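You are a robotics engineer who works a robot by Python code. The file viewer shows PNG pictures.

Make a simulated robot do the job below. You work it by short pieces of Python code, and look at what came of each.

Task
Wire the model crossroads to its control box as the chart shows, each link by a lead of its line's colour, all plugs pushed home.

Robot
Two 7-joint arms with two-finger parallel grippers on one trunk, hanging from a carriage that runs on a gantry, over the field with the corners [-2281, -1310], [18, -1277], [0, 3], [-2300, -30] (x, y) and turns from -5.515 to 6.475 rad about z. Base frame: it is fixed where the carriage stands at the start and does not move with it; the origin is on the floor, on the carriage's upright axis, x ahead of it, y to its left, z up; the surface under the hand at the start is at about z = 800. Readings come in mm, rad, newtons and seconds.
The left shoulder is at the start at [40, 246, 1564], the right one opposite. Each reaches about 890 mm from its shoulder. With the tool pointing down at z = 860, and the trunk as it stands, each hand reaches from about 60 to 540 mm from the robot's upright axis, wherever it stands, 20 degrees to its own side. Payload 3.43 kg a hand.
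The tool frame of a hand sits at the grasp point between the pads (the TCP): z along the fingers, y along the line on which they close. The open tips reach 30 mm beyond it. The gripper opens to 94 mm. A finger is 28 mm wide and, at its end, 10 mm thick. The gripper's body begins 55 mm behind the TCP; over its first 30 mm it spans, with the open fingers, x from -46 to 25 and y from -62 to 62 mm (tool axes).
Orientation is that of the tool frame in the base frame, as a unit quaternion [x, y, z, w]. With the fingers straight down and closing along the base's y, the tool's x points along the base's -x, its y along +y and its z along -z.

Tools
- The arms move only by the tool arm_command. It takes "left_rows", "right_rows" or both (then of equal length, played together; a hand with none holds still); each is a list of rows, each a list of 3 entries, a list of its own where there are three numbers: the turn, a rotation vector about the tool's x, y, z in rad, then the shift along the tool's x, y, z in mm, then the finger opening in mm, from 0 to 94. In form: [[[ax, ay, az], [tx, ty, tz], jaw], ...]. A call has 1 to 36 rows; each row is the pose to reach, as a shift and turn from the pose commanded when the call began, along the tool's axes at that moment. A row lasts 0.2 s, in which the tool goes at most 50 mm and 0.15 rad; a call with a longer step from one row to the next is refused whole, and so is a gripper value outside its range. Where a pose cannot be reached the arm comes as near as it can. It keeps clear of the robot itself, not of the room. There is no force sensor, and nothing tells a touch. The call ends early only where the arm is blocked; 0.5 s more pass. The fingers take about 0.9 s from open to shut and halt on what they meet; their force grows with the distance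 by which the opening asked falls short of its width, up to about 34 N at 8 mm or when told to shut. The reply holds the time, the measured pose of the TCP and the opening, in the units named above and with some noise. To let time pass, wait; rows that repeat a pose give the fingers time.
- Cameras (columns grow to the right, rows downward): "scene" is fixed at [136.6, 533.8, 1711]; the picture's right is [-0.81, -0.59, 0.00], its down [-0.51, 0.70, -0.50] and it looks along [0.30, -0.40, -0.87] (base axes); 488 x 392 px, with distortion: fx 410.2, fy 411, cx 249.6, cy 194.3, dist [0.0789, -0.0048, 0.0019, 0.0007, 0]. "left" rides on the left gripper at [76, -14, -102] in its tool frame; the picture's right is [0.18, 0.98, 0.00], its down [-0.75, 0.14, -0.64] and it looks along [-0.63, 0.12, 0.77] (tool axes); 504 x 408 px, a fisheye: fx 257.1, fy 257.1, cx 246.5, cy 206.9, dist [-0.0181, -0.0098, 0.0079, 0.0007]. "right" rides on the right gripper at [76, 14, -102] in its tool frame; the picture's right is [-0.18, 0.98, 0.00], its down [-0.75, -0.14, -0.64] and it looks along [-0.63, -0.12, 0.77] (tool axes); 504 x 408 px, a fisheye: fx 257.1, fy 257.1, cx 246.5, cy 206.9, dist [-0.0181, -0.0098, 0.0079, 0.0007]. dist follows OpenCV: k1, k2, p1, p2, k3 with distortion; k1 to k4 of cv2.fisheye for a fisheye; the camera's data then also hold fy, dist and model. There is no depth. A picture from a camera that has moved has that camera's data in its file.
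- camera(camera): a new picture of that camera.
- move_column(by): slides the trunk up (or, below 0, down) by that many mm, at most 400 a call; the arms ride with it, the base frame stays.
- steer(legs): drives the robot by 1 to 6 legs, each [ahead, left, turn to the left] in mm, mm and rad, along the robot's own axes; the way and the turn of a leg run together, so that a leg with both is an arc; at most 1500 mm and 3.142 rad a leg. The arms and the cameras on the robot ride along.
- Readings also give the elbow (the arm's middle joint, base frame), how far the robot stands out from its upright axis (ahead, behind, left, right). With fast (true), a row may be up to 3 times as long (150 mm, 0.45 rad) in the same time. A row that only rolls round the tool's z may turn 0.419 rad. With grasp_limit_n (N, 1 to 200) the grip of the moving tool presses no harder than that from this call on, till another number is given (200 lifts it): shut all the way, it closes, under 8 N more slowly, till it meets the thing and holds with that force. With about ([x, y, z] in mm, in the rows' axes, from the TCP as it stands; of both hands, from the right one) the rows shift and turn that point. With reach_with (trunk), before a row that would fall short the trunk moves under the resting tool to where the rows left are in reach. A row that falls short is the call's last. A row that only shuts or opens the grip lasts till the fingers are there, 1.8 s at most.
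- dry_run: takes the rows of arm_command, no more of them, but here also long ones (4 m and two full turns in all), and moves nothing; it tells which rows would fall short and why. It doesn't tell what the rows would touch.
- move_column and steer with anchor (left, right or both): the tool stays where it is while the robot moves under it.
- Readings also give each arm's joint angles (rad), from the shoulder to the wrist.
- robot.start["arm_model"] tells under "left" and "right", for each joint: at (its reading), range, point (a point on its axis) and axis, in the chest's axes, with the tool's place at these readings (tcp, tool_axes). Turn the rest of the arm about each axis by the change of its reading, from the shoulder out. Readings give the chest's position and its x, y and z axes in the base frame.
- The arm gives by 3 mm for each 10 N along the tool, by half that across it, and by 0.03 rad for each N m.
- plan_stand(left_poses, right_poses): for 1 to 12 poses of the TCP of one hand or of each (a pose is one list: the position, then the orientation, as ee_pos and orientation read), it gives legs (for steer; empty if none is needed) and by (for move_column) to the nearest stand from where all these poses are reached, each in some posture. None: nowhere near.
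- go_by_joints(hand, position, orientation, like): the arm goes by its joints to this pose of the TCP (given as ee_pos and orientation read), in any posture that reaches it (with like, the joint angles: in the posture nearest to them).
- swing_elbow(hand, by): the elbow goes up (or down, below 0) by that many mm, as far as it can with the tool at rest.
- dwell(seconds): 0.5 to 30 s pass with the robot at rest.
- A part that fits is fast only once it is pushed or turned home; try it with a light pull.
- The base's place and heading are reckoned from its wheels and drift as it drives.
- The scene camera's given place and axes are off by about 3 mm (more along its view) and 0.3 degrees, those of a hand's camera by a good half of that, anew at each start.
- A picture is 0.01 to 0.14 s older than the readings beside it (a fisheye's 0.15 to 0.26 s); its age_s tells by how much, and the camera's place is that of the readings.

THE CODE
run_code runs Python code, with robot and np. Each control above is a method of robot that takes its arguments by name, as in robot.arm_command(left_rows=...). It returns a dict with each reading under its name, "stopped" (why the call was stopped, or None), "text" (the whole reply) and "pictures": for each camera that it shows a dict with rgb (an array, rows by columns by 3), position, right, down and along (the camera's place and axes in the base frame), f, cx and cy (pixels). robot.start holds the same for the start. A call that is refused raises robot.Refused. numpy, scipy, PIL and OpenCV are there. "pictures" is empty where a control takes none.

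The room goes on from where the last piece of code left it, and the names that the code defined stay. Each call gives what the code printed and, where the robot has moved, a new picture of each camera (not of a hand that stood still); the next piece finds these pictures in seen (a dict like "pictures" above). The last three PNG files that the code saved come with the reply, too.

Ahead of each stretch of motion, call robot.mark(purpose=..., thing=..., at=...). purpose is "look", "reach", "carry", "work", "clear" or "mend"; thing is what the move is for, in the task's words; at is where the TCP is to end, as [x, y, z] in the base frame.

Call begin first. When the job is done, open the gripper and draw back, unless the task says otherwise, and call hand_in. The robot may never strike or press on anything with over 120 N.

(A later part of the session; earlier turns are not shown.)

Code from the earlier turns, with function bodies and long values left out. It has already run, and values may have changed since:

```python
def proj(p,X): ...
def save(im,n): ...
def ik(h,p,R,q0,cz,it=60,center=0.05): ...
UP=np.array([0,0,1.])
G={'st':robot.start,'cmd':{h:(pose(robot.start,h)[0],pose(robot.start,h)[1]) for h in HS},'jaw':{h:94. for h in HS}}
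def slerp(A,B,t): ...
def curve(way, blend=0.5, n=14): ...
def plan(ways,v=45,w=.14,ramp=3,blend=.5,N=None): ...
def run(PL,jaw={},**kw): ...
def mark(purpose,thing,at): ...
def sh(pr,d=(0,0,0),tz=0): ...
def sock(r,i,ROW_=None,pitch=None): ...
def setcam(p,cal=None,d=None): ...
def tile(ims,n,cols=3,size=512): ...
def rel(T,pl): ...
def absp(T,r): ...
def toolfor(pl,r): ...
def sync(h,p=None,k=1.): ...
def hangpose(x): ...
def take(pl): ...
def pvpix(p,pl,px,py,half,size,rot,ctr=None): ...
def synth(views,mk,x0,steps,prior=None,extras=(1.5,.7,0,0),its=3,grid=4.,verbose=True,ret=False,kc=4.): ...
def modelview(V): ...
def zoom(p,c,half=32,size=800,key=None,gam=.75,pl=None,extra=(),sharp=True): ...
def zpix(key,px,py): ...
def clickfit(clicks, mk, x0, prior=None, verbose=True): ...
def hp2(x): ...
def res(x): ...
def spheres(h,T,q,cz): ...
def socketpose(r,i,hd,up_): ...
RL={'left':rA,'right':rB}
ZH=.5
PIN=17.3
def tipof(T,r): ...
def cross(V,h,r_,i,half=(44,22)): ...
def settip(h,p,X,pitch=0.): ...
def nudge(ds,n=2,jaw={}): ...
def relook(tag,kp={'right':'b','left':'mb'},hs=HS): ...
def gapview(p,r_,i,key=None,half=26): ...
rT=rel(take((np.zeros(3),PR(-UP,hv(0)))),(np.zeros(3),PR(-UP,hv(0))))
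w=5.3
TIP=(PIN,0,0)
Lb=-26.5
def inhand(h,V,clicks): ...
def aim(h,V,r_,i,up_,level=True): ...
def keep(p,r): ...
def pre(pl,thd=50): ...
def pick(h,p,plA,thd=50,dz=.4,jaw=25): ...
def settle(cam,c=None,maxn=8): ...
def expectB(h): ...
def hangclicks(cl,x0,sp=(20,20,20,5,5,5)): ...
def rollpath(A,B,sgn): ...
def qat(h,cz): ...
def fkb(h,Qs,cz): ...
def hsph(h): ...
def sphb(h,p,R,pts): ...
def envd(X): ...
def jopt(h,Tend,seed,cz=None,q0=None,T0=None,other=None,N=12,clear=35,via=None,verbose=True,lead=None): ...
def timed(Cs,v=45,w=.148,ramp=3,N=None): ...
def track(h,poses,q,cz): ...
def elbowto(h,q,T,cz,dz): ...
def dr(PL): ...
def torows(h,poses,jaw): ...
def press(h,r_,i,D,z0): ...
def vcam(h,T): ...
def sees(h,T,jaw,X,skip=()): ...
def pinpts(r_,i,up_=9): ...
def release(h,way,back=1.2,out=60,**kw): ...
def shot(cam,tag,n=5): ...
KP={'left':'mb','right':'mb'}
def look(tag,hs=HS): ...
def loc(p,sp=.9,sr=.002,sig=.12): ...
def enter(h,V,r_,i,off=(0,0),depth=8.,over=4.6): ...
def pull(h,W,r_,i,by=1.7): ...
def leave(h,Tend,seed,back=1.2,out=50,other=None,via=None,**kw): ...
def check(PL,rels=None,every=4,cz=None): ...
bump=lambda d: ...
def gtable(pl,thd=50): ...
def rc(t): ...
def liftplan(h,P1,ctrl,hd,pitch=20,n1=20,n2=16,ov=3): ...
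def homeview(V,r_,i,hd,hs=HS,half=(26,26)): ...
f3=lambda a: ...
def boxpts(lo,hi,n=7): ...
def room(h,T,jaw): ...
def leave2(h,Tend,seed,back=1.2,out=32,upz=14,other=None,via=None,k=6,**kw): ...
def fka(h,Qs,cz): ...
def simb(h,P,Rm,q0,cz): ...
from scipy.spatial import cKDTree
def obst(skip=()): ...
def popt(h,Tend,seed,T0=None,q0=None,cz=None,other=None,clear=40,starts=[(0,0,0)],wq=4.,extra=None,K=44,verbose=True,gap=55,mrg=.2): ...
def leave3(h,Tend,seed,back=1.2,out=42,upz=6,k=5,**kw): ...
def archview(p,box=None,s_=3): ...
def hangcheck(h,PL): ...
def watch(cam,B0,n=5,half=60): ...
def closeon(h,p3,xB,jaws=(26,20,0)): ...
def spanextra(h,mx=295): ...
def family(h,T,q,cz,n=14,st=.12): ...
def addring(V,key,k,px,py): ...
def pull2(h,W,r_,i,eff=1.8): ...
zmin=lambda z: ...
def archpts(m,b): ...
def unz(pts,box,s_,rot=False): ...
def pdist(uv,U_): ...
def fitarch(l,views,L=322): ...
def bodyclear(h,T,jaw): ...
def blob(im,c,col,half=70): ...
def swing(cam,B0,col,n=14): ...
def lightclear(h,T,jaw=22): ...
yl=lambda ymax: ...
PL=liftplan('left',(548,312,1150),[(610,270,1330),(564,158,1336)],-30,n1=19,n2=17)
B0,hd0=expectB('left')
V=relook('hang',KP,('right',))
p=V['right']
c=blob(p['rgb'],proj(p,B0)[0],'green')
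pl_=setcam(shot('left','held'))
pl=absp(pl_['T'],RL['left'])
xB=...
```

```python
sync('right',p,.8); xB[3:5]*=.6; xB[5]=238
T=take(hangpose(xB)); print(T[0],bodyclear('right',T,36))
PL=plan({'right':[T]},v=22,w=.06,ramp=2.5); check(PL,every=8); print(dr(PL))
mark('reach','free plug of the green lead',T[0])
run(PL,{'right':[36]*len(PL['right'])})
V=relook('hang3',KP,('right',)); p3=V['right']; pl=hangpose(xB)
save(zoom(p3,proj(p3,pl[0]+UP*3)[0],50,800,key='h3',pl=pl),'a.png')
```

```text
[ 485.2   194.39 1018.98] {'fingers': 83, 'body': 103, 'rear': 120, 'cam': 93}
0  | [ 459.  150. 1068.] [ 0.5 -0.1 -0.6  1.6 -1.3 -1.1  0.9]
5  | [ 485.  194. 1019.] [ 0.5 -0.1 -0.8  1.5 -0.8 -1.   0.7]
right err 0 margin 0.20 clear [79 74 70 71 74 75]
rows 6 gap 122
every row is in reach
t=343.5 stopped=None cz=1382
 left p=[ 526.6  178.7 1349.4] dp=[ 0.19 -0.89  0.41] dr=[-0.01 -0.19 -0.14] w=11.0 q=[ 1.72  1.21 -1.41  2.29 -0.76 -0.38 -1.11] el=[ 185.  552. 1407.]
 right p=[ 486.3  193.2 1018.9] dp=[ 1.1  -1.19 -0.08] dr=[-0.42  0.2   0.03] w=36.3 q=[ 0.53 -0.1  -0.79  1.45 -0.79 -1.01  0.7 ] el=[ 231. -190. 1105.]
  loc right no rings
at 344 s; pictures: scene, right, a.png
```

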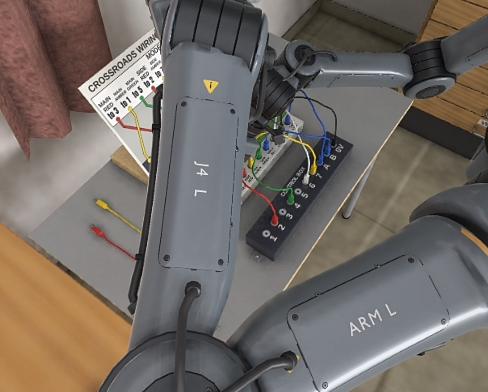

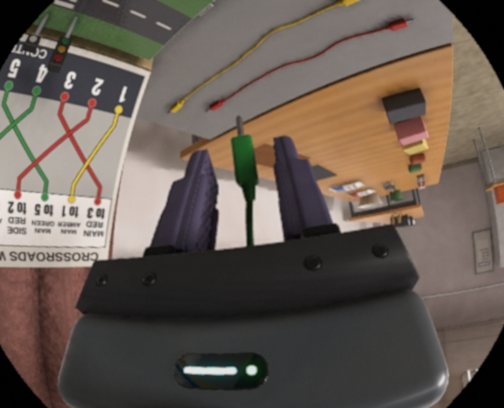

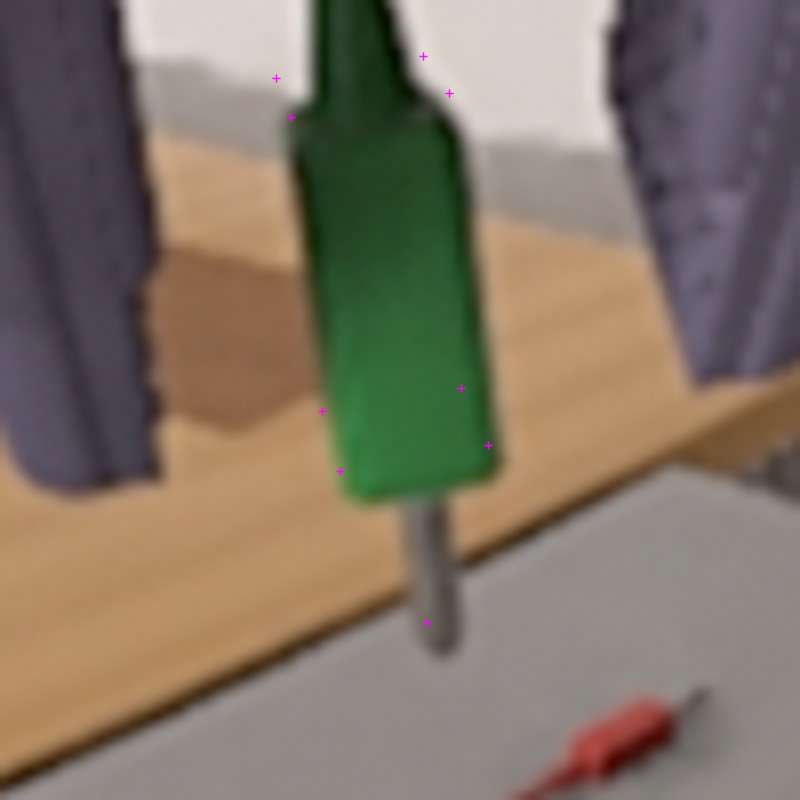

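```python
c1_=[('h',445,643,TIP),('h',369,545,(0,-w,w)),('h',478,526,(0,w,w)),('h',329,306,(Lb,-w,w)),('h',439,286,(Lb,w,w))]
c3_=[('h3',443,657,TIP),('h3',349,503,(0,-w,w)),('h3',501,477,(0,w,w)),('h3',297,150,(Lb,-w,w)),('h3',460,126,(Lb,w,w))]
xa=hangclicks(c3_,xB,sp=(4,4,3,2,2,5)); xb=hangclicks(c1_+c3_,xB,sp=(4,4,3,2,2,5))
for x_ in (xa,xb): print(rel(p3['T'],hangpose(x_))[0]-rT[0])
```

```text
clicks [492.37 204.35 982.93   0.38  -2.12 236.11] sd [0.95 1.19 0.73 1.02 0.81 2.25] 
  res [ 0.   0.1 -0.3 -0.   0.2 -0.2 -0.3  0.   0.3  0.1]
 clicks [497.48 211.41 979.31  -4.6    1.06 236.18] sd [1.06 1.38 0.77 1.74 1.27 3.42] 
  res [-0.8 -2.5 -1.  -1.  -0.8 -1.  -0.5 -0.4 -0.7 -0.5  0.5  0.7  0.1  1.6  1.6  1.3  0.1  0.1  2.3 -0. ]
[ 2.49  0.94 -3.08]
[-1.77  0.4   5.33]
at 344 s; pictures: none, as the robot has not moved
```

```python
xc=xa.copy(); xc[:3]=.75*xa[:3]+.25*xb[:3]
p4,im=closeon('right',p3,xc); save(im,'a.png')
```

```text
trim [-1.59 -1.04 -0.2 ]
t=345.1 stopped=None cz=1382
 left p=[ 526.7  178.7 1349.4] dp=[ 0.29 -0.89  0.41] dr=[-0.01 -0.19 -0.14] w=11.0 q=[ 1.72  1.21 -1.41  2.29 -0.76 -0.38 -1.11] el=[ 185.  552. 1407.]
 right p=[ 483.7  192.1 1019.4] dp=[ 0.09 -1.25  0.63] dr=[-0.26  0.12  0.09] w=10.6 q=[ 0.53 -0.09 -0.8   1.46 -0.79 -1.01  0.71] el=[ 228. -191. 1102.]
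  loc right no rings
at 345 s; pictures: scene, right, a.png
```

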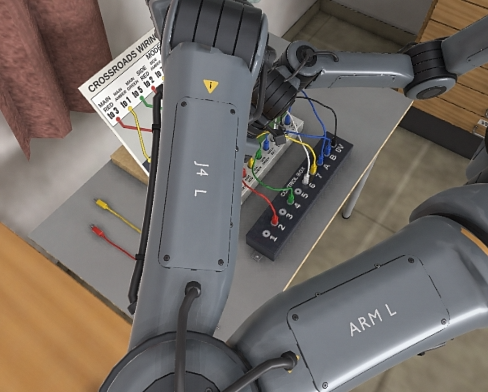

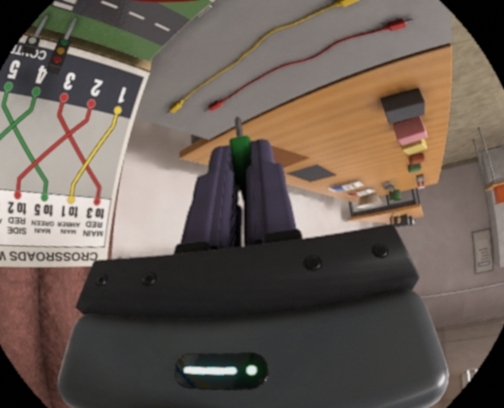

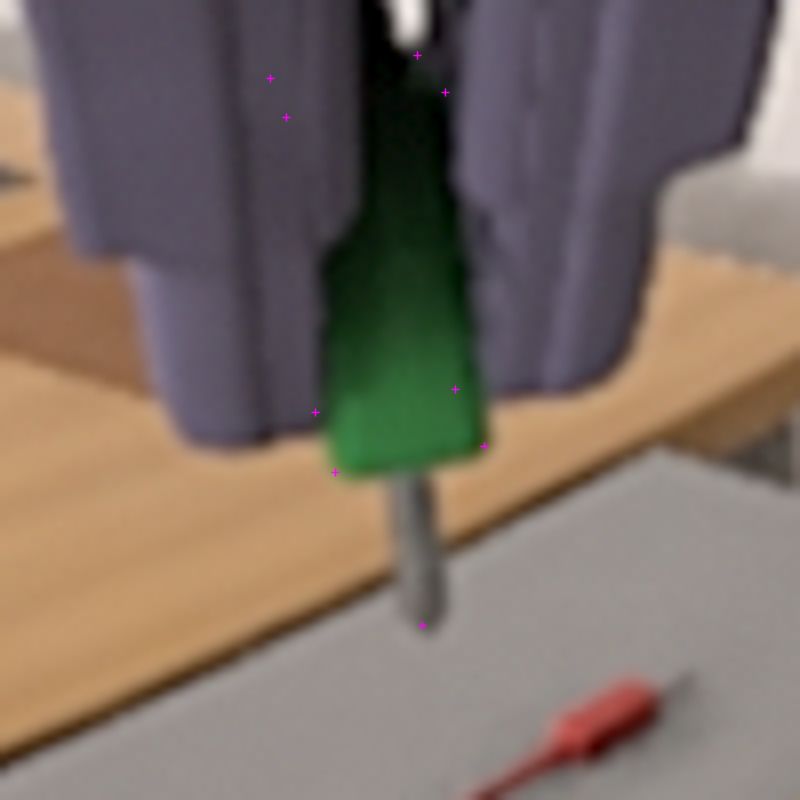

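```python
cz=G['st']['chest position'][2]
for hd in (40,50,60,70,80,90,100,110):
    T=toolfor(socketpose('m',2,hd,PIN+9),RL['left']); Th=toolfor(socketpose('m',2,hd,0),RL['left'])
    q,e,m,el=ik('left',*T,[1.05,.34,-1.72,.84,-.87,.53,.21],cz,it=40,center=0)
    print(hd,bodyclear('left',T,11),bodyclear('left',Th,21),lightclear('left',Th),q.round(2),'m %.2f'%m,sees('left',T,11,pinpts('b',4)),'|',sees('left',T,11,pinpts('m',2)[:2]))
for hd in (160,170,180,190,200,210):
    T=toolfor(socketpose('b',4,hd,PIN+9),RL['right']); Th=toolfor(socketpose('b',4,hd,0),RL['right'])
    q,e,m,el=ik('right',*T,[.37,-.01,-1.7,1.41,.92,-1.17,.61],cz,it=40,center=0)
    print(hd,bodyclear('right',T,11),bodyclear('right',Th,21),q.round(2),'m %.2f'%m,sees('right',T,11,pinpts('m',2)),'|',sees('right',T,11,pinpts('b',4)[:2]))
```

```text
40 {'fingers': 22, 'body': 38, 'rear': 64, 'cam': 136} {'fingers': 21, 'body': 41, 'rear': 58, 'cam': 145} [11, 42, 111] [ 1.14 -0.01 -2.57  0.3  -0.34  1.44  0.31] m 0.00 in view True hidden [1 1 1 1] nearest lead 30 uv [201. 173.] | in view True hidden [0 0] nearest lead 80 uv [252. 111.]
50 {'fingers': 25, 'body': 32, 'rear': 57, 'cam': 133} {'fingers': 24, 'body': 38, 'rear': 52, 'cam': 143} [23, 52, 120] [ 1.15  0.04 -2.38  0.34 -0.77  1.28  0.02] m 0.18 in view True hidden [0 0 0 0] nearest lead 28 uv [179. 168.] | in view True hidden [0 0] nearest lead 83 uv [252. 111.]
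60 {'fingers': 27, 'body': 23, 'rear': 48, 'cam': 126} {'fingers': 28, 'body': 34, 'rear': 44, 'cam': 139} [33, 61, 131] [ 1.16  0.2  -2.02  0.55 -0.96  0.96 -0.03] m 0.51 in view True hidden [0 0 0 0] nearest lead 26 uv [157. 162.] | in view True hidden [0 0] nearest lead 84 uv [252. 111.]
70 {'fingers': 30, 'body': 12, 'rear': 39, 'cam': 119} {'fingers': 31, 'body': 28, 'rear': 34, 'cam': 132} [42, 70, 143] [ 1.1   0.4  -1.76  0.82 -0.92  0.69  0.12] m 0.54 in view True hidden [0 0 0 0] nearest lead 24 uv [135. 156.] | in view True hidden [0 0] nearest lead 84 uv [252. 111.]
80 {'fingers': 31, 'body': 2, 'rear': 28, 'cam': 110} {'fingers': 33, 'body': 20, 'rear': 23, 'cam': 125} [52, 80, 155] [ 1.01  0.54 -1.59  1.02 -0.86  0.5   0.27] m 0.61 in view True hidden [0 0 0 0] nearest lead 21 uv [114. 148.] | in view True hidden [0 0] nearest lead 84 uv [252. 111.]
90 {'fingers': 31, 'body': 0, 'rear': 18, 'cam': 100} {'fingers': 34, 'body': 12, 'rear': 13, 'cam': 117} [62, 91, 167] [ 0.91  0.64 -1.46  1.19 -0.77  0.34  0.42] m 0.70 in view True hidden [0 0 0 0] nearest lead 19 uv [ 93. 140.] | in view True hidden [0 0] nearest lead 83 uv [252. 111.]
100 {'fingers': 28, 'body': 0, 'rear': 8, 'cam': 90} {'fingers': 33, 'body': 8, 'rear': 4, 'cam': 107} [73, 103, 178] [ 0.81  0.71 -1.38  1.33 -0.66  0.19  0.56] m 0.80 in view True hidden [0 0 0 0] nearest lead 16 uv [ 73. 130.] | in view True hidden [0 0] nearest lead 79 uv [252. 111.]
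110 {'fingers': 23, 'body': 1, 'rear': 1, 'cam': 78} {'fingers': 31, 'body': 2, 'rear': 2, 'cam': 94} [85, 115, 189] [ 0.72  0.76 -1.32  1.45 -0.56  0.04  0.69] m 0.91 in view True hidden [0 0 0 0] nearest lead 14 uv [ 53. 118.] | in view True hidden [0 0] nearest lead 77 uv [252. 111.]
160 {'fingers': 16, 'body': 39, 'rear': 70, 'cam': 102} {'fingers': 7, 'body': 20, 'rear': 50, 'cam': 100} [ 0.78 -0.08 -2.22  1.42  1.47 -1.85  1.  ] m 0.00 in view True hidden [0 0 0 0] nearest lead 25 uv [362. 140.] | in view True hidden [0 0] nearest lead 32 uv [236. 106.]
170 {'fingers': 18, 'body': 47, 'rear': 78, 'cam': 110} {'fingers': 8, 'body': 27, 'rear': 58, 'cam': 107} [ 0.73  0.01 -2.15  1.51  1.47 -1.66  0.82] m 0.00 in view True hidden [0 0 0 0] nearest lead 16 uv [341. 148.] | in view True hidden [0 0] nearest lead 35 uv [236. 106.]
180 {'fingers': 17, 'body': 45, 'rear': 73, 'cam': 118} {'fingers': 10, 'body': 29, 'rear': 58, 'cam': 113} [ 0.53  0.14 -1.9   1.61  1.38 -1.36  0.53] m 0.08 in view True hidden [0 0 0 0] nearest lead 5 uv [319. 155.] | in view True hidden [0 0] nearest lead 39 uv [236. 106.]
190 {'fingers': 16, 'body': 35, 'rear': 63, 'cam': 113} {'fingers': 9, 'body': 22, 'rear': 50, 'cam': 110} [ 0.43  0.28 -1.75  1.73  1.06 -1.21  0.55] m 0.41 in view True hidden [0 0 0 0] nearest lead 5 uv [297. 161.] | in view True hidden [0 0] nearest lead 44 uv [236. 106.]
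200 {'fingers': 13, 'body': 26, 'rear': 54, 'cam': 106} {'fingers': 7, 'body': 14, 'rear': 41, 'cam': 104} [ 0.36  0.39 -1.6   1.82  0.74 -1.09  0.57] m 0.70 in view True hidden [1 1 1 1] nearest lead 17 uv [274. 166.] | in view True hidden [0 0] nearest lead 38 uv [236. 106.]
210 {'fingers': 10, 'body': 20, 'rear': 45, 'cam': 99} {'fingers': 5, 'body': 6, 'rear': 31, 'cam': 97} [ 0.31  0.47 -1.46  1.87  0.42 -0.99  0.61] m 0.65 in view True hidden [1 1 1 1] nearest lead 29 uv [251. 170.] | in view True hidden [0 0] nearest lead 33 uv [236. 106.]
at 345 s; pictures: none, as the robot has not moved
```

```python
hdl,hdr=63,184
Tl=toolfor(socketpose('m',2,hdl,PIN+9),RL['left']); Tr=toolfor(socketpose('b',4,hdr,PIN+9),RL['right'])
family('left',Tl,[1.15,.25,-1.95,.6,-.96,.9,0],cz,n=5); print(); family('right',Tr,[.5,.2,-1.85,1.65,1.25,-1.3,.53],cz,n=5)
c=G['cmd']['right']
Cr=curve([c,(np.array([400,130,1040.]),slerp(c[1],Tr[1],.45)),(np.array([305,45,1000.]),slerp(c[1],Tr[1],.92)),sh(Tr,(-14,0,35)),Tr],.5)
PLr=timed({'right':Cr}); check(PLr,every=2)
tree=cKDTree(obst())
print([int(tree.query(np.array([absp(T,RL['right'])[0]+absp(T,RL['right'])[1][:,0]*s_ for s_ in (17,0,-20,-40)]))[0].min()) for T in PLr['right']])
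print([bodyclear('right',T,11)['fingers'] for T in PLr['right']])
```

```text
[ 1.07  0.01 -2.02  0.11 -1.21  1.08 -0.3 ] margin 0.08 [ 331.  220. 1207.]
[ 1.09  0.08 -1.9   0.23 -1.22  0.95 -0.3 ] margin 0.20 [ 336.  243. 1215.]
[ 1.1   0.15 -1.84  0.37 -1.18  0.87 -0.24] margin 0.28 [ 338.  267. 1220.]
[ 1.12  0.22 -1.85  0.51 -1.09  0.85 -0.13] margin 0.37 [ 339.  290. 1225.]
[ 1.14  0.27 -1.92  0.63 -0.97  0.87 -0.  ] margin 0.50 [ 340.  307. 1233.]
[ 1.18  0.3  -2.01  0.72 -0.83  0.89  0.13] margin 0.55 [ 341.  319. 1242.]
[ 1.21  0.32 -2.11  0.79 -0.68  0.92  0.26] margin 0.45 [ 344.  326. 1250.]
[ 1.25  0.32 -2.21  0.84 -0.52  0.94  0.4 ] margin 0.35 [ 346.  331. 1259.]
[ 1.28  0.32 -2.31  0.88 -0.36  0.95  0.53] margin 0.25 [ 348.  332. 1266.]
[ 1.3   0.31 -2.41  0.9  -0.19  0.96  0.67] margin 0.15 [ 351.  331. 1272.]

[-0.07  0.06 -1.18  1.68  1.16 -0.85 -0.07] margin 0.31 [  28. -237. 1042.]
[ 0.04  0.11 -1.31  1.67  1.22 -0.94  0.03] margin 0.25 [  62. -254. 1042.]
[ 0.16  0.15 -1.45  1.66  1.26 -1.03  0.14] margin 0.20 [  97. -267. 1047.]
[ 0.28  0.18 -1.59  1.66  1.29 -1.13  0.26] margin 0.18 [ 132. -275. 1055.]
[ 0.39  0.19 -1.72  1.66  1.29 -1.22  0.39] margin 0.18 [ 164. -281. 1067.]
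[ 0.49  0.2  -1.84  1.67  1.25 -1.29  0.54] margin 0.22 [ 192. -284. 1080.]
[ 0.58  0.21 -1.93  1.68  1.16 -1.35  0.71] margin 0.30 [ 215. -288. 1093.]
[ 0.64  0.22 -1.98  1.7   1.04 -1.39  0.88] margin 0.43 [ 233. -292. 1105.]
[ 0.7   0.23 -2.01  1.73  0.89 -1.42  1.06] margin 0.56 [ 245. -296. 1115.]
[ 0.73  0.24 -2.02  1.75  0.73 -1.43  1.23] margin 0.55 [ 255. -301. 1123.]
[ 0.76  0.25 -2.02  1.76  0.56 -1.44  1.39] margin 0.55 [ 262. -304. 1130.]
0  | [ 481.  191. 1019.] [ 0.5 -0.1 -0.8  1.5 -0.8 -1.   0.7]
2  | [ 449.  167. 1028.] [ 0.4 -0.  -0.9  1.7 -0.6 -1.2  0.8]
4  | [ 407.  134. 1033.] [ 0.4  0.1 -1.1  1.9 -0.4 -1.3  1. ]
6  | [ 364.   98. 1024.] [ 0.6  0.3 -1.3  2.  -0.2 -1.5  1.2]
8  | [ 325.   61. 1001.] [ 0.7  0.3 -1.6  2.1 -0.1 -1.6  1.5]
10  | [316.  39. 938.] [ 0.8  0.3 -1.8  2.  -0.1 -1.6  1.8]
12  | [334.  35. 877.] [ 0.8  0.3 -2.   1.8 -0.  -1.5  1.9]
13  | [336.  35. 871.] [ 0.8  0.3 -2.   1.8 -0.  -1.5  1.9]
right err 0 margin 0.32 clear [71 60 46 38 38 48 62 63 61 54 36 21 12  7]
rows 14 gap 136
[77, 66, 50, 42, 44, 55, 68, 68, 67, 61, 44, 37, 36, 36]
[81, 73, 64, 60, 63, 70, 81, 87, 84, 69, 43, 24, 18, 17]
at 345 s; pictures: none, as the robot has not moved
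```

```python
Cr=curve([c,(np.array([405,135,1035.]),slerp(c[1],Tr[1],.4)),(np.array([312,48,990.]),slerp(c[1],Tr[1],.85)),sh(Tr,(-12,0,30)),Tr],.5)
Cl=popt('left',Tl,[1.14,.27,-1.92,.63,-.97,.87,0],other=Cr,starts=[(0,0,0),(0,60,0),(-40,40,-40)],extra=spanextra('left'),wq=3,mrg=.22,gap=65)
PL=timed({'left':Cl,'right':Cr}); check(PL,RL,every=2); print(dr(PL))
print([bodyclear('left',T,11) for T in PL['left'][-8:]]); print([lightclear('left',T,11) for T in PL['left'][-8:]])
print([int(tree.query(np.array([absp(T,RL['left'])[0]+absp(T,RL['left'])[1][:,0]*s_ for s_ in (17,0,-20,-40)]))[0].min()) for T in PL['left']])
```

```text
start (0, 0, 0) cost 5.8 rows 20 short 1 other 111 margin 0.22 mid [ 540.  193. 1067.] q [ 1.12  0.23 -1.87  0.54 -1.06  0.85 -0.1 ]
start (0, 60, 0) cost 5.8 rows 20 short 1 other 111 margin 0.22 mid [ 540.  193. 1068.] q [ 1.12  0.23 -1.87  0.54 -1.06  0.85 -0.1 ]
start (-40, 40, -40) cost 5.8 rows 20 short 1 other 110 margin 0.22 mid [ 540.  193. 1067.] q [ 1.12  0.23 -1.87  0.54 -1.06  0.85 -0.1 ]
0  | [ 527.  180. 1346.] [ 1.7  1.2 -1.4  2.3 -0.8 -0.4 -1.1] | [ 482.  192. 1019.] [ 0.5 -0.1 -0.8  1.5 -0.8 -1.   0.7] span 305
2  | [ 529.  183. 1307.] [ 1.7  1.2 -1.4  2.3 -0.8 -0.3 -1. ] | [ 464.  179. 1023.] [ 0.5 -0.  -0.8  1.6 -0.7 -1.1  0.8] span 265
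4  | [ 531.  188. 1256.] [ 1.6  1.2 -1.5  2.2 -0.8 -0.3 -0.8] | [ 441.  162. 1027.] [ 0.4  0.  -0.9  1.7 -0.6 -1.2  0.8] span 217
6  | [ 534.  192. 1205.] [ 1.5  1.1 -1.5  2.1 -0.8 -0.2 -0.7] | [ 418.  143. 1029.] [ 0.4  0.1 -1.   1.8 -0.5 -1.3  0.9] span 182
8  | [ 537.  194. 1155.] [ 1.5  1.1 -1.5  2.  -0.8 -0.1 -0.6] | [ 394.  124. 1026.] [ 0.5  0.2 -1.1  1.9 -0.3 -1.4  1. ] span 167
10  | [ 539.  194. 1105.] [ 1.4  1.  -1.6  1.9 -0.8  0.  -0.5] | [ 372.  104. 1018.] [ 0.5  0.3 -1.3  2.  -0.2 -1.4  1.1] span 170
12  | [ 541.  193. 1054.] [ 1.3  0.9 -1.6  1.7 -0.8  0.1 -0.4] | [ 349.   83. 1008.] [ 0.6  0.3 -1.5  2.1 -0.1 -1.5  1.3] span 185
14  | [ 543.  191. 1002.] [ 1.3  0.8 -1.6  1.5 -0.9  0.2 -0.3] | [330.  63. 991.] [ 0.7  0.3 -1.7  2.1 -0.1 -1.6  1.5] span 209
16  | [544. 187. 951.] [ 1.2  0.7 -1.6  1.3 -0.9  0.4 -0.3] | [318.  47. 965.] [ 0.8  0.3 -1.8  2.1 -0.  -1.6  1.7] span 227
18  | [538. 174. 905.] [ 1.2  0.5 -1.7  1.  -1.   0.6 -0.2] | [321.  39. 927.] [ 0.8  0.3 -1.9  2.   0.  -1.6  1.8] span 218
20  | [520. 147. 871.] [ 1.1  0.3 -1.8  0.7 -1.   0.8 -0.1] | [330.  35. 887.] [ 0.8  0.3 -2.   1.8  0.  -1.5  1.8] span 183
22  | [512. 134. 860.] [ 1.1  0.2 -1.9  0.6 -1.1  0.9 -0.1] | [336.  35. 871.] [ 0.8  0.3 -2.   1.8  0.1 -1.5  1.8] span 165
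left err 0 margin 0.22 clear [371 358 337 317 299 278 254 230 207 184 161 139 118  99  82  69  60  55  51  33  17   9   8]
right err 0 margin 0.32 clear [72 66 56 47 41 35 32 34 38 44 52 54 53 52 50 47 43 37 29 23 15 10  7]
rows 23 gap 113
every row is in reach
[{'fingers': 72, 'body': 111, 'rear': 139, 'cam': 195}, {'fingers': 64, 'body': 98, 'rear': 125, 'cam': 184}, {'fingers': 61, 'body': 84, 'rear': 111, 'cam': 174}, {'fingers': 59, 'body': 70, 'rear': 96, 'cam': 163}, {'fingers': 54, 'body': 53, 'rear': 79, 'cam': 150}, {'fingers': 42, 'body': 35, 'rear': 61, 'cam': 136}, {'fingers': 31, 'body': 22, 'rear': 48, 'cam': 126}, {'fingers': 28, 'body': 20, 'rear': 46, 'cam': 124}]
[[183, 202, 259], [158, 178, 239], [132, 155, 219], [107, 132, 198], [83, 109, 176], [60, 88, 156], [47, 76, 144], [45, 74, 141]]
[393, 379, 356, 331, 307, 283, 260, 238, 216, 194, 172, 149, 128, 109, 92, 79, 67, 59, 52, 47, 38, 30, 28]
at 345 s; pictures: scene
```

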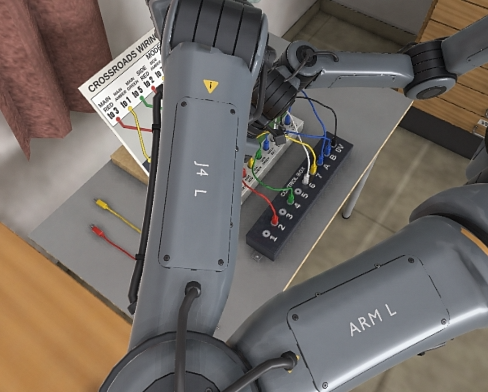

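```python
mark('carry','green lead to MAIN GREEN and 5',Tl[0])
run(PL)
V=relook('hover',KP)
tile(cross(V,'left','m',2)+cross(V,'right','b',4,half=(44,28)),'a.png',2,800)
```

```text
t=350.2 stopped=None cz=1381
 left p=[512.3 133.1 859.3] dp=[ 0.6  -1.27 -1.11] dr=[-0.11  0.14  0.  ] w=11.0 q=[ 1.12  0.22 -1.86  0.53 -1.07  0.85 -0.11] el=[ 338.  292. 1229.]
 right p=[336.1  34.4 872.2] dp=[ 0.29 -0.87  0.8 ] dr=[-0.44 -0.04  0.23] w=10.6 q=[ 0.82  0.27 -1.96  1.79  0.05 -1.46  1.84] el=[ 278. -308. 1143.]
  loc left [512.93 134.   859.98] d [0.63 0.02 0.64] [ 0.13 -0.17 -0.18] rms 0.19 m0 m1 m2 b0 b2 
  loc right [335.78  34.22 871.18] d [-0.22 -0.21 -0.53] [0.02 0.01 0.04] rms 0.02 m1 b0 b2 b4 
left tip-hole [ 1.4 -0.3  8. ] axis [ 0.  0. -1.]
right tip-hole [-0.01 -1.41  8.27] axis [ 0.   -0.01 -1.  ]
at 350 s; pictures: scene, right, left, a.png
```

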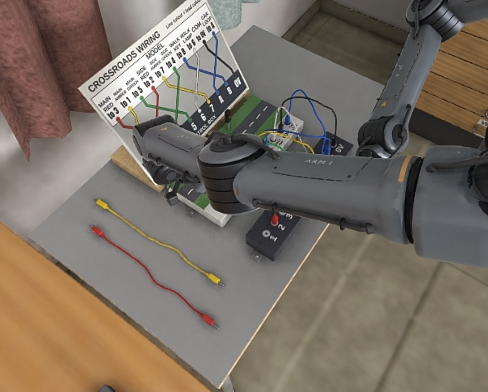

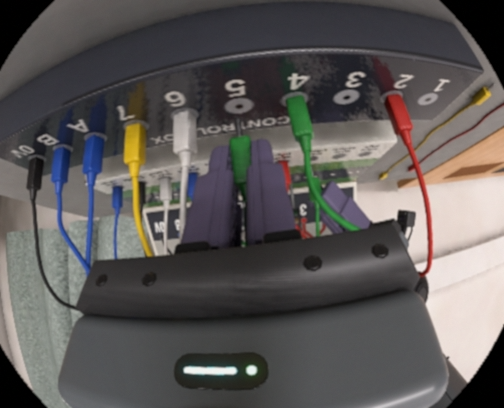

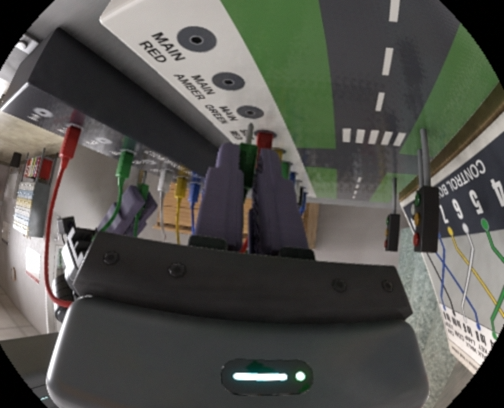

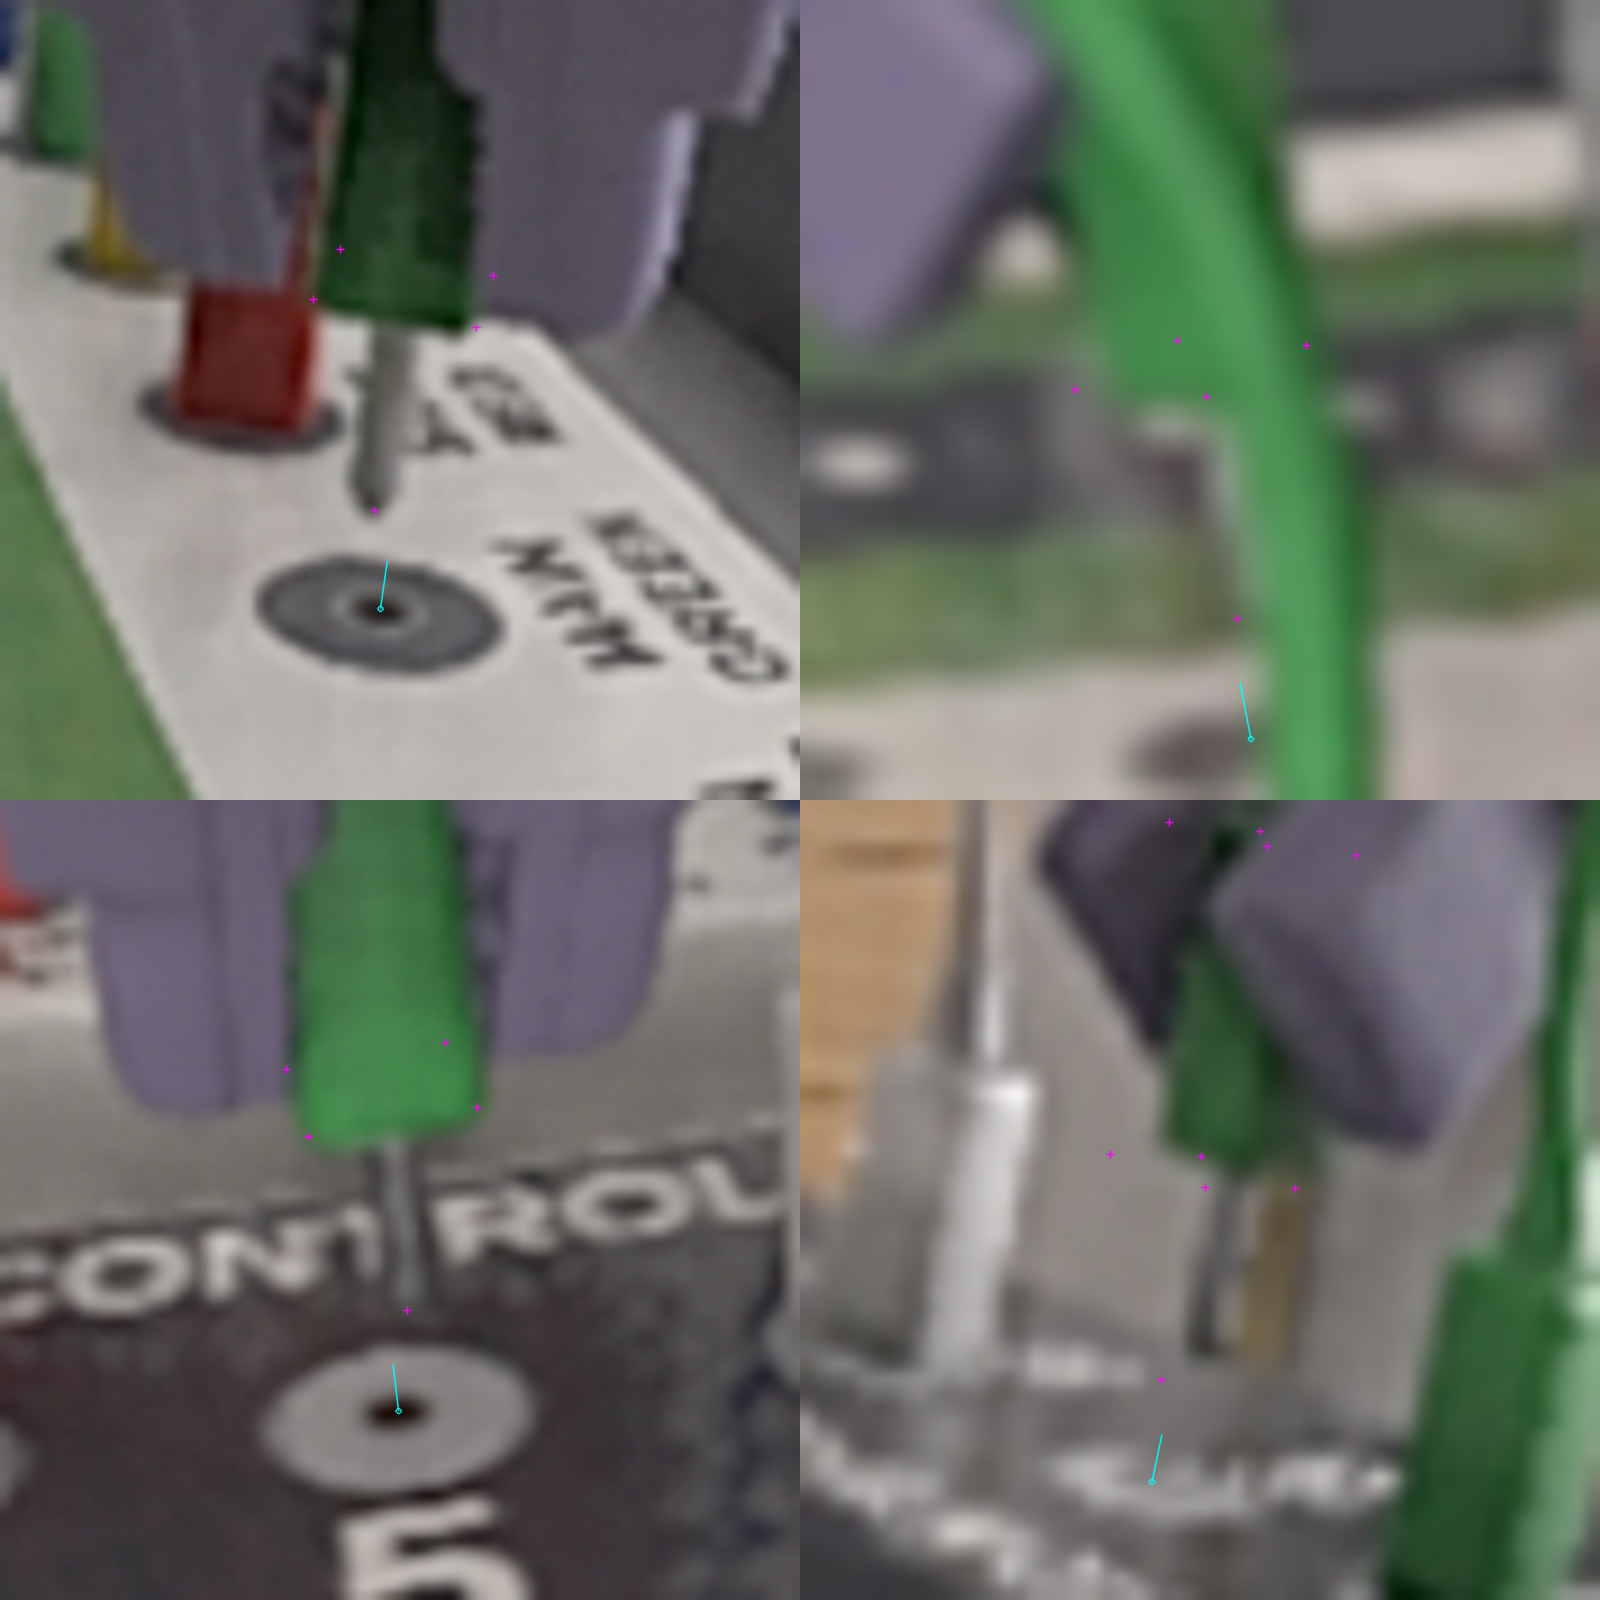

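```python
pL,pR=V['left'],V['right']
exb=[sock('b',i)+UP*ZH for i in range(8)]+[[sock('b',i)+UP*ZH,sock('b',i)+UP*36] for i in (1,3,5,6)]
exm=[sock('m',i)+UP*ZH for i in range(8)]+[[sock('m',i)+UP*ZH,sock('m',i)+UP*36] for i in (3,4,5,6)]
tile([zoom(pL,proj(pL,sock('b',4)+UP*10)[0],40,key='zl',extra=exb),zoom(pL,proj(pL,sock('b',1))[0],45,key='zl2',extra=exb),zoom(pR,proj(pR,sock('m',2)+UP*10)[0],40,key='zr',extra=exm),zoom(pR,proj(pR,sock('m',1))[0],35,key='zr2',extra=exm)],'a.png',2,800)
```

```text
at 350 s; pictures: a.png
```

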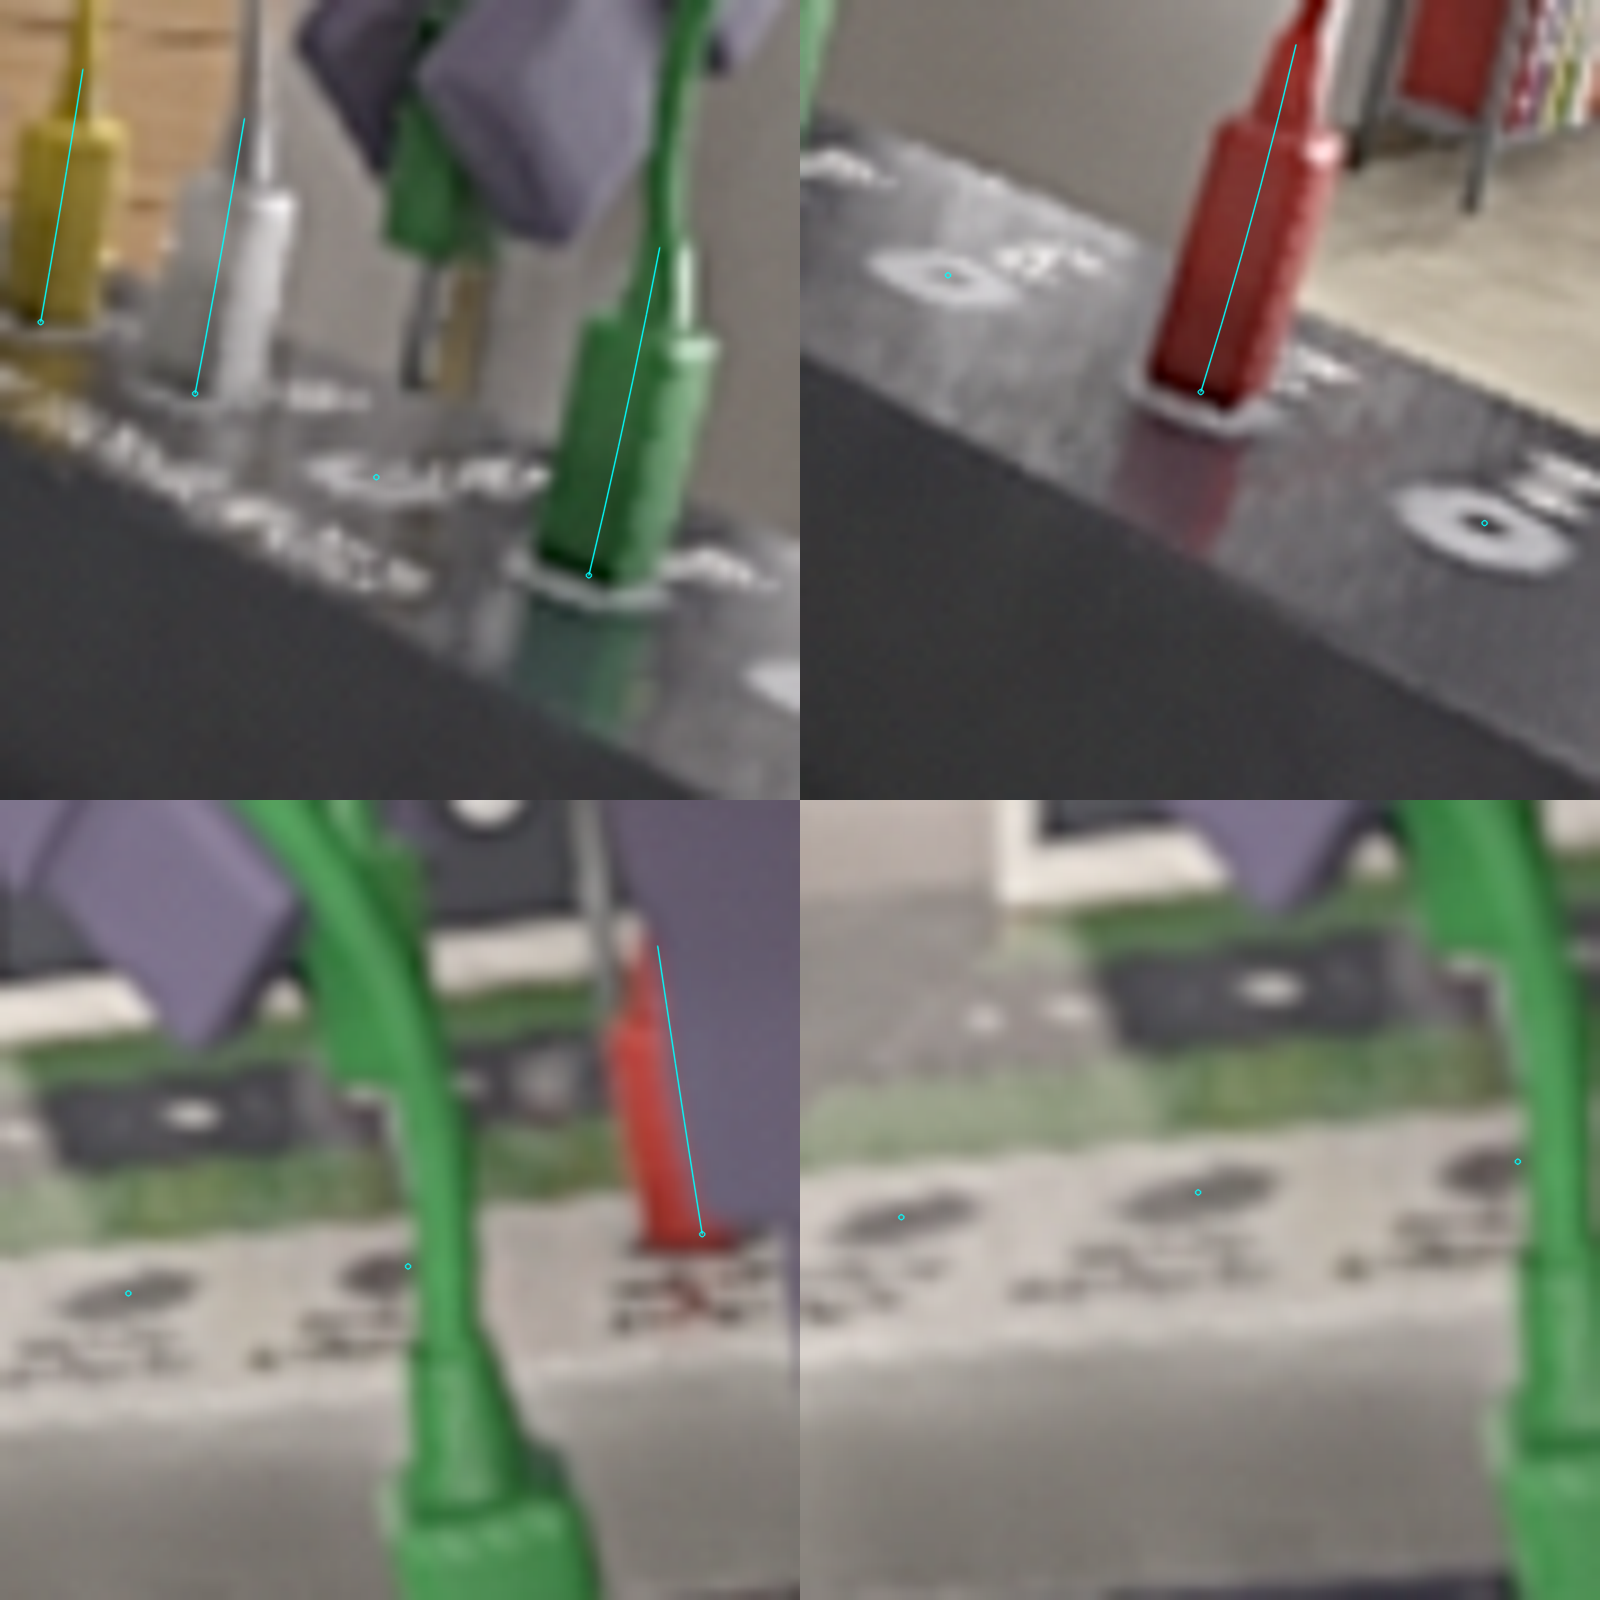

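```python
inhand('right',V,[('right',408,1314,TIP),('right',311,1150,(0,-w,w)),('right',482,1124,(0,w,w)),('left',1203,1364,TIP),('left',1242,1166,(0,0,0))])
inhand('left',V,[('left',373,518,TIP),('left',322,312,(0,-w,w)),('left',468,336,(0,w,w)),('right',1122,403,(0,w,w))])
Tl_=aim('left',V,'m',2,3,level=False); Tr_=aim('right',V,'b',4,3,level=False)
mark('carry','green lead to MAIN GREEN and 5',Tr_[0])
run(plan({'left':[Tl_],'right':[Tr_]},v=6,w=.03,ramp=1.5))
V=relook('aim',KP)
tile(cross(V,'left','m',2)+cross(V,'right','b',4,half=(44,28)),'a.png',2,800)
```

```text
clicks [ 2.47  0.29 -3.68  0.55  3.64 -0.28] sd [0.26 0.18 0.48 1.61 1.58 0.71] 
  res [ 0.1 -0.4 -0.1 -0.1  0.2  0.2  0.7  0.  -0.1  0.6]
right front [12.71  0.29 34.75] tip [22.97  0.37 48.68] angle 36.4
 clicks [-0.72  0.25  3.3  -0.14 -0.42  0.12] sd [0.3  0.24 0.61 1.75 1.51 0.75] 
  res [-0.   0.   0.5  0.2 -0.3  0.   0.2 -0.7]
left front [ 4.1   0.25 47.41] tip [16.16  0.25 59.82] angle 44.2
left move [-0.37  2.78 -3.11] [0. 0. 0.]
right move [ 3.19  1.27 -6.53] [0. 0. 0.]
t=351.1 stopped=None cz=1381
 left p=[511.  133.4 857. ] dp=[-0.33 -3.75 -0.3 ] dr=[-0.14 -0.    0.06] w=11.0 q=[ 1.11  0.22 -1.87  0.52 -1.06  0.86 -0.11] el=[ 339.  291. 1224.]
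 right p=[338.8  36.1 865.3] dp=[-0.2  -0.45  0.43] dr=[-0.54 -0.15  0.19] w=10.6 q=[ 0.81  0.26 -1.97  1.76  0.05 -1.44  1.84] el=[ 273. -305. 1139.]
  loc left [512.3  135.67 857.06] d [1.37 1.06 0.24] [ 0.02  0.06 -0.15] rms 0.08 m0 m1 m2 b0 
  loc right [339.27  35.8  864.82] d [ 0.29 -0.42 -0.21] [ 0.   -0.07  0.12] rms 0.08 m0 m1 b0 b2 b4 
left tip-hole [-0.47 -1.34  3.36] axis [ 0.  0. -1.]
right tip-hole [0.3  0.3  3.17] axis [ 0.06  0.   -1.  ]
at 351 s; pictures: scene, right, left, a.png
```

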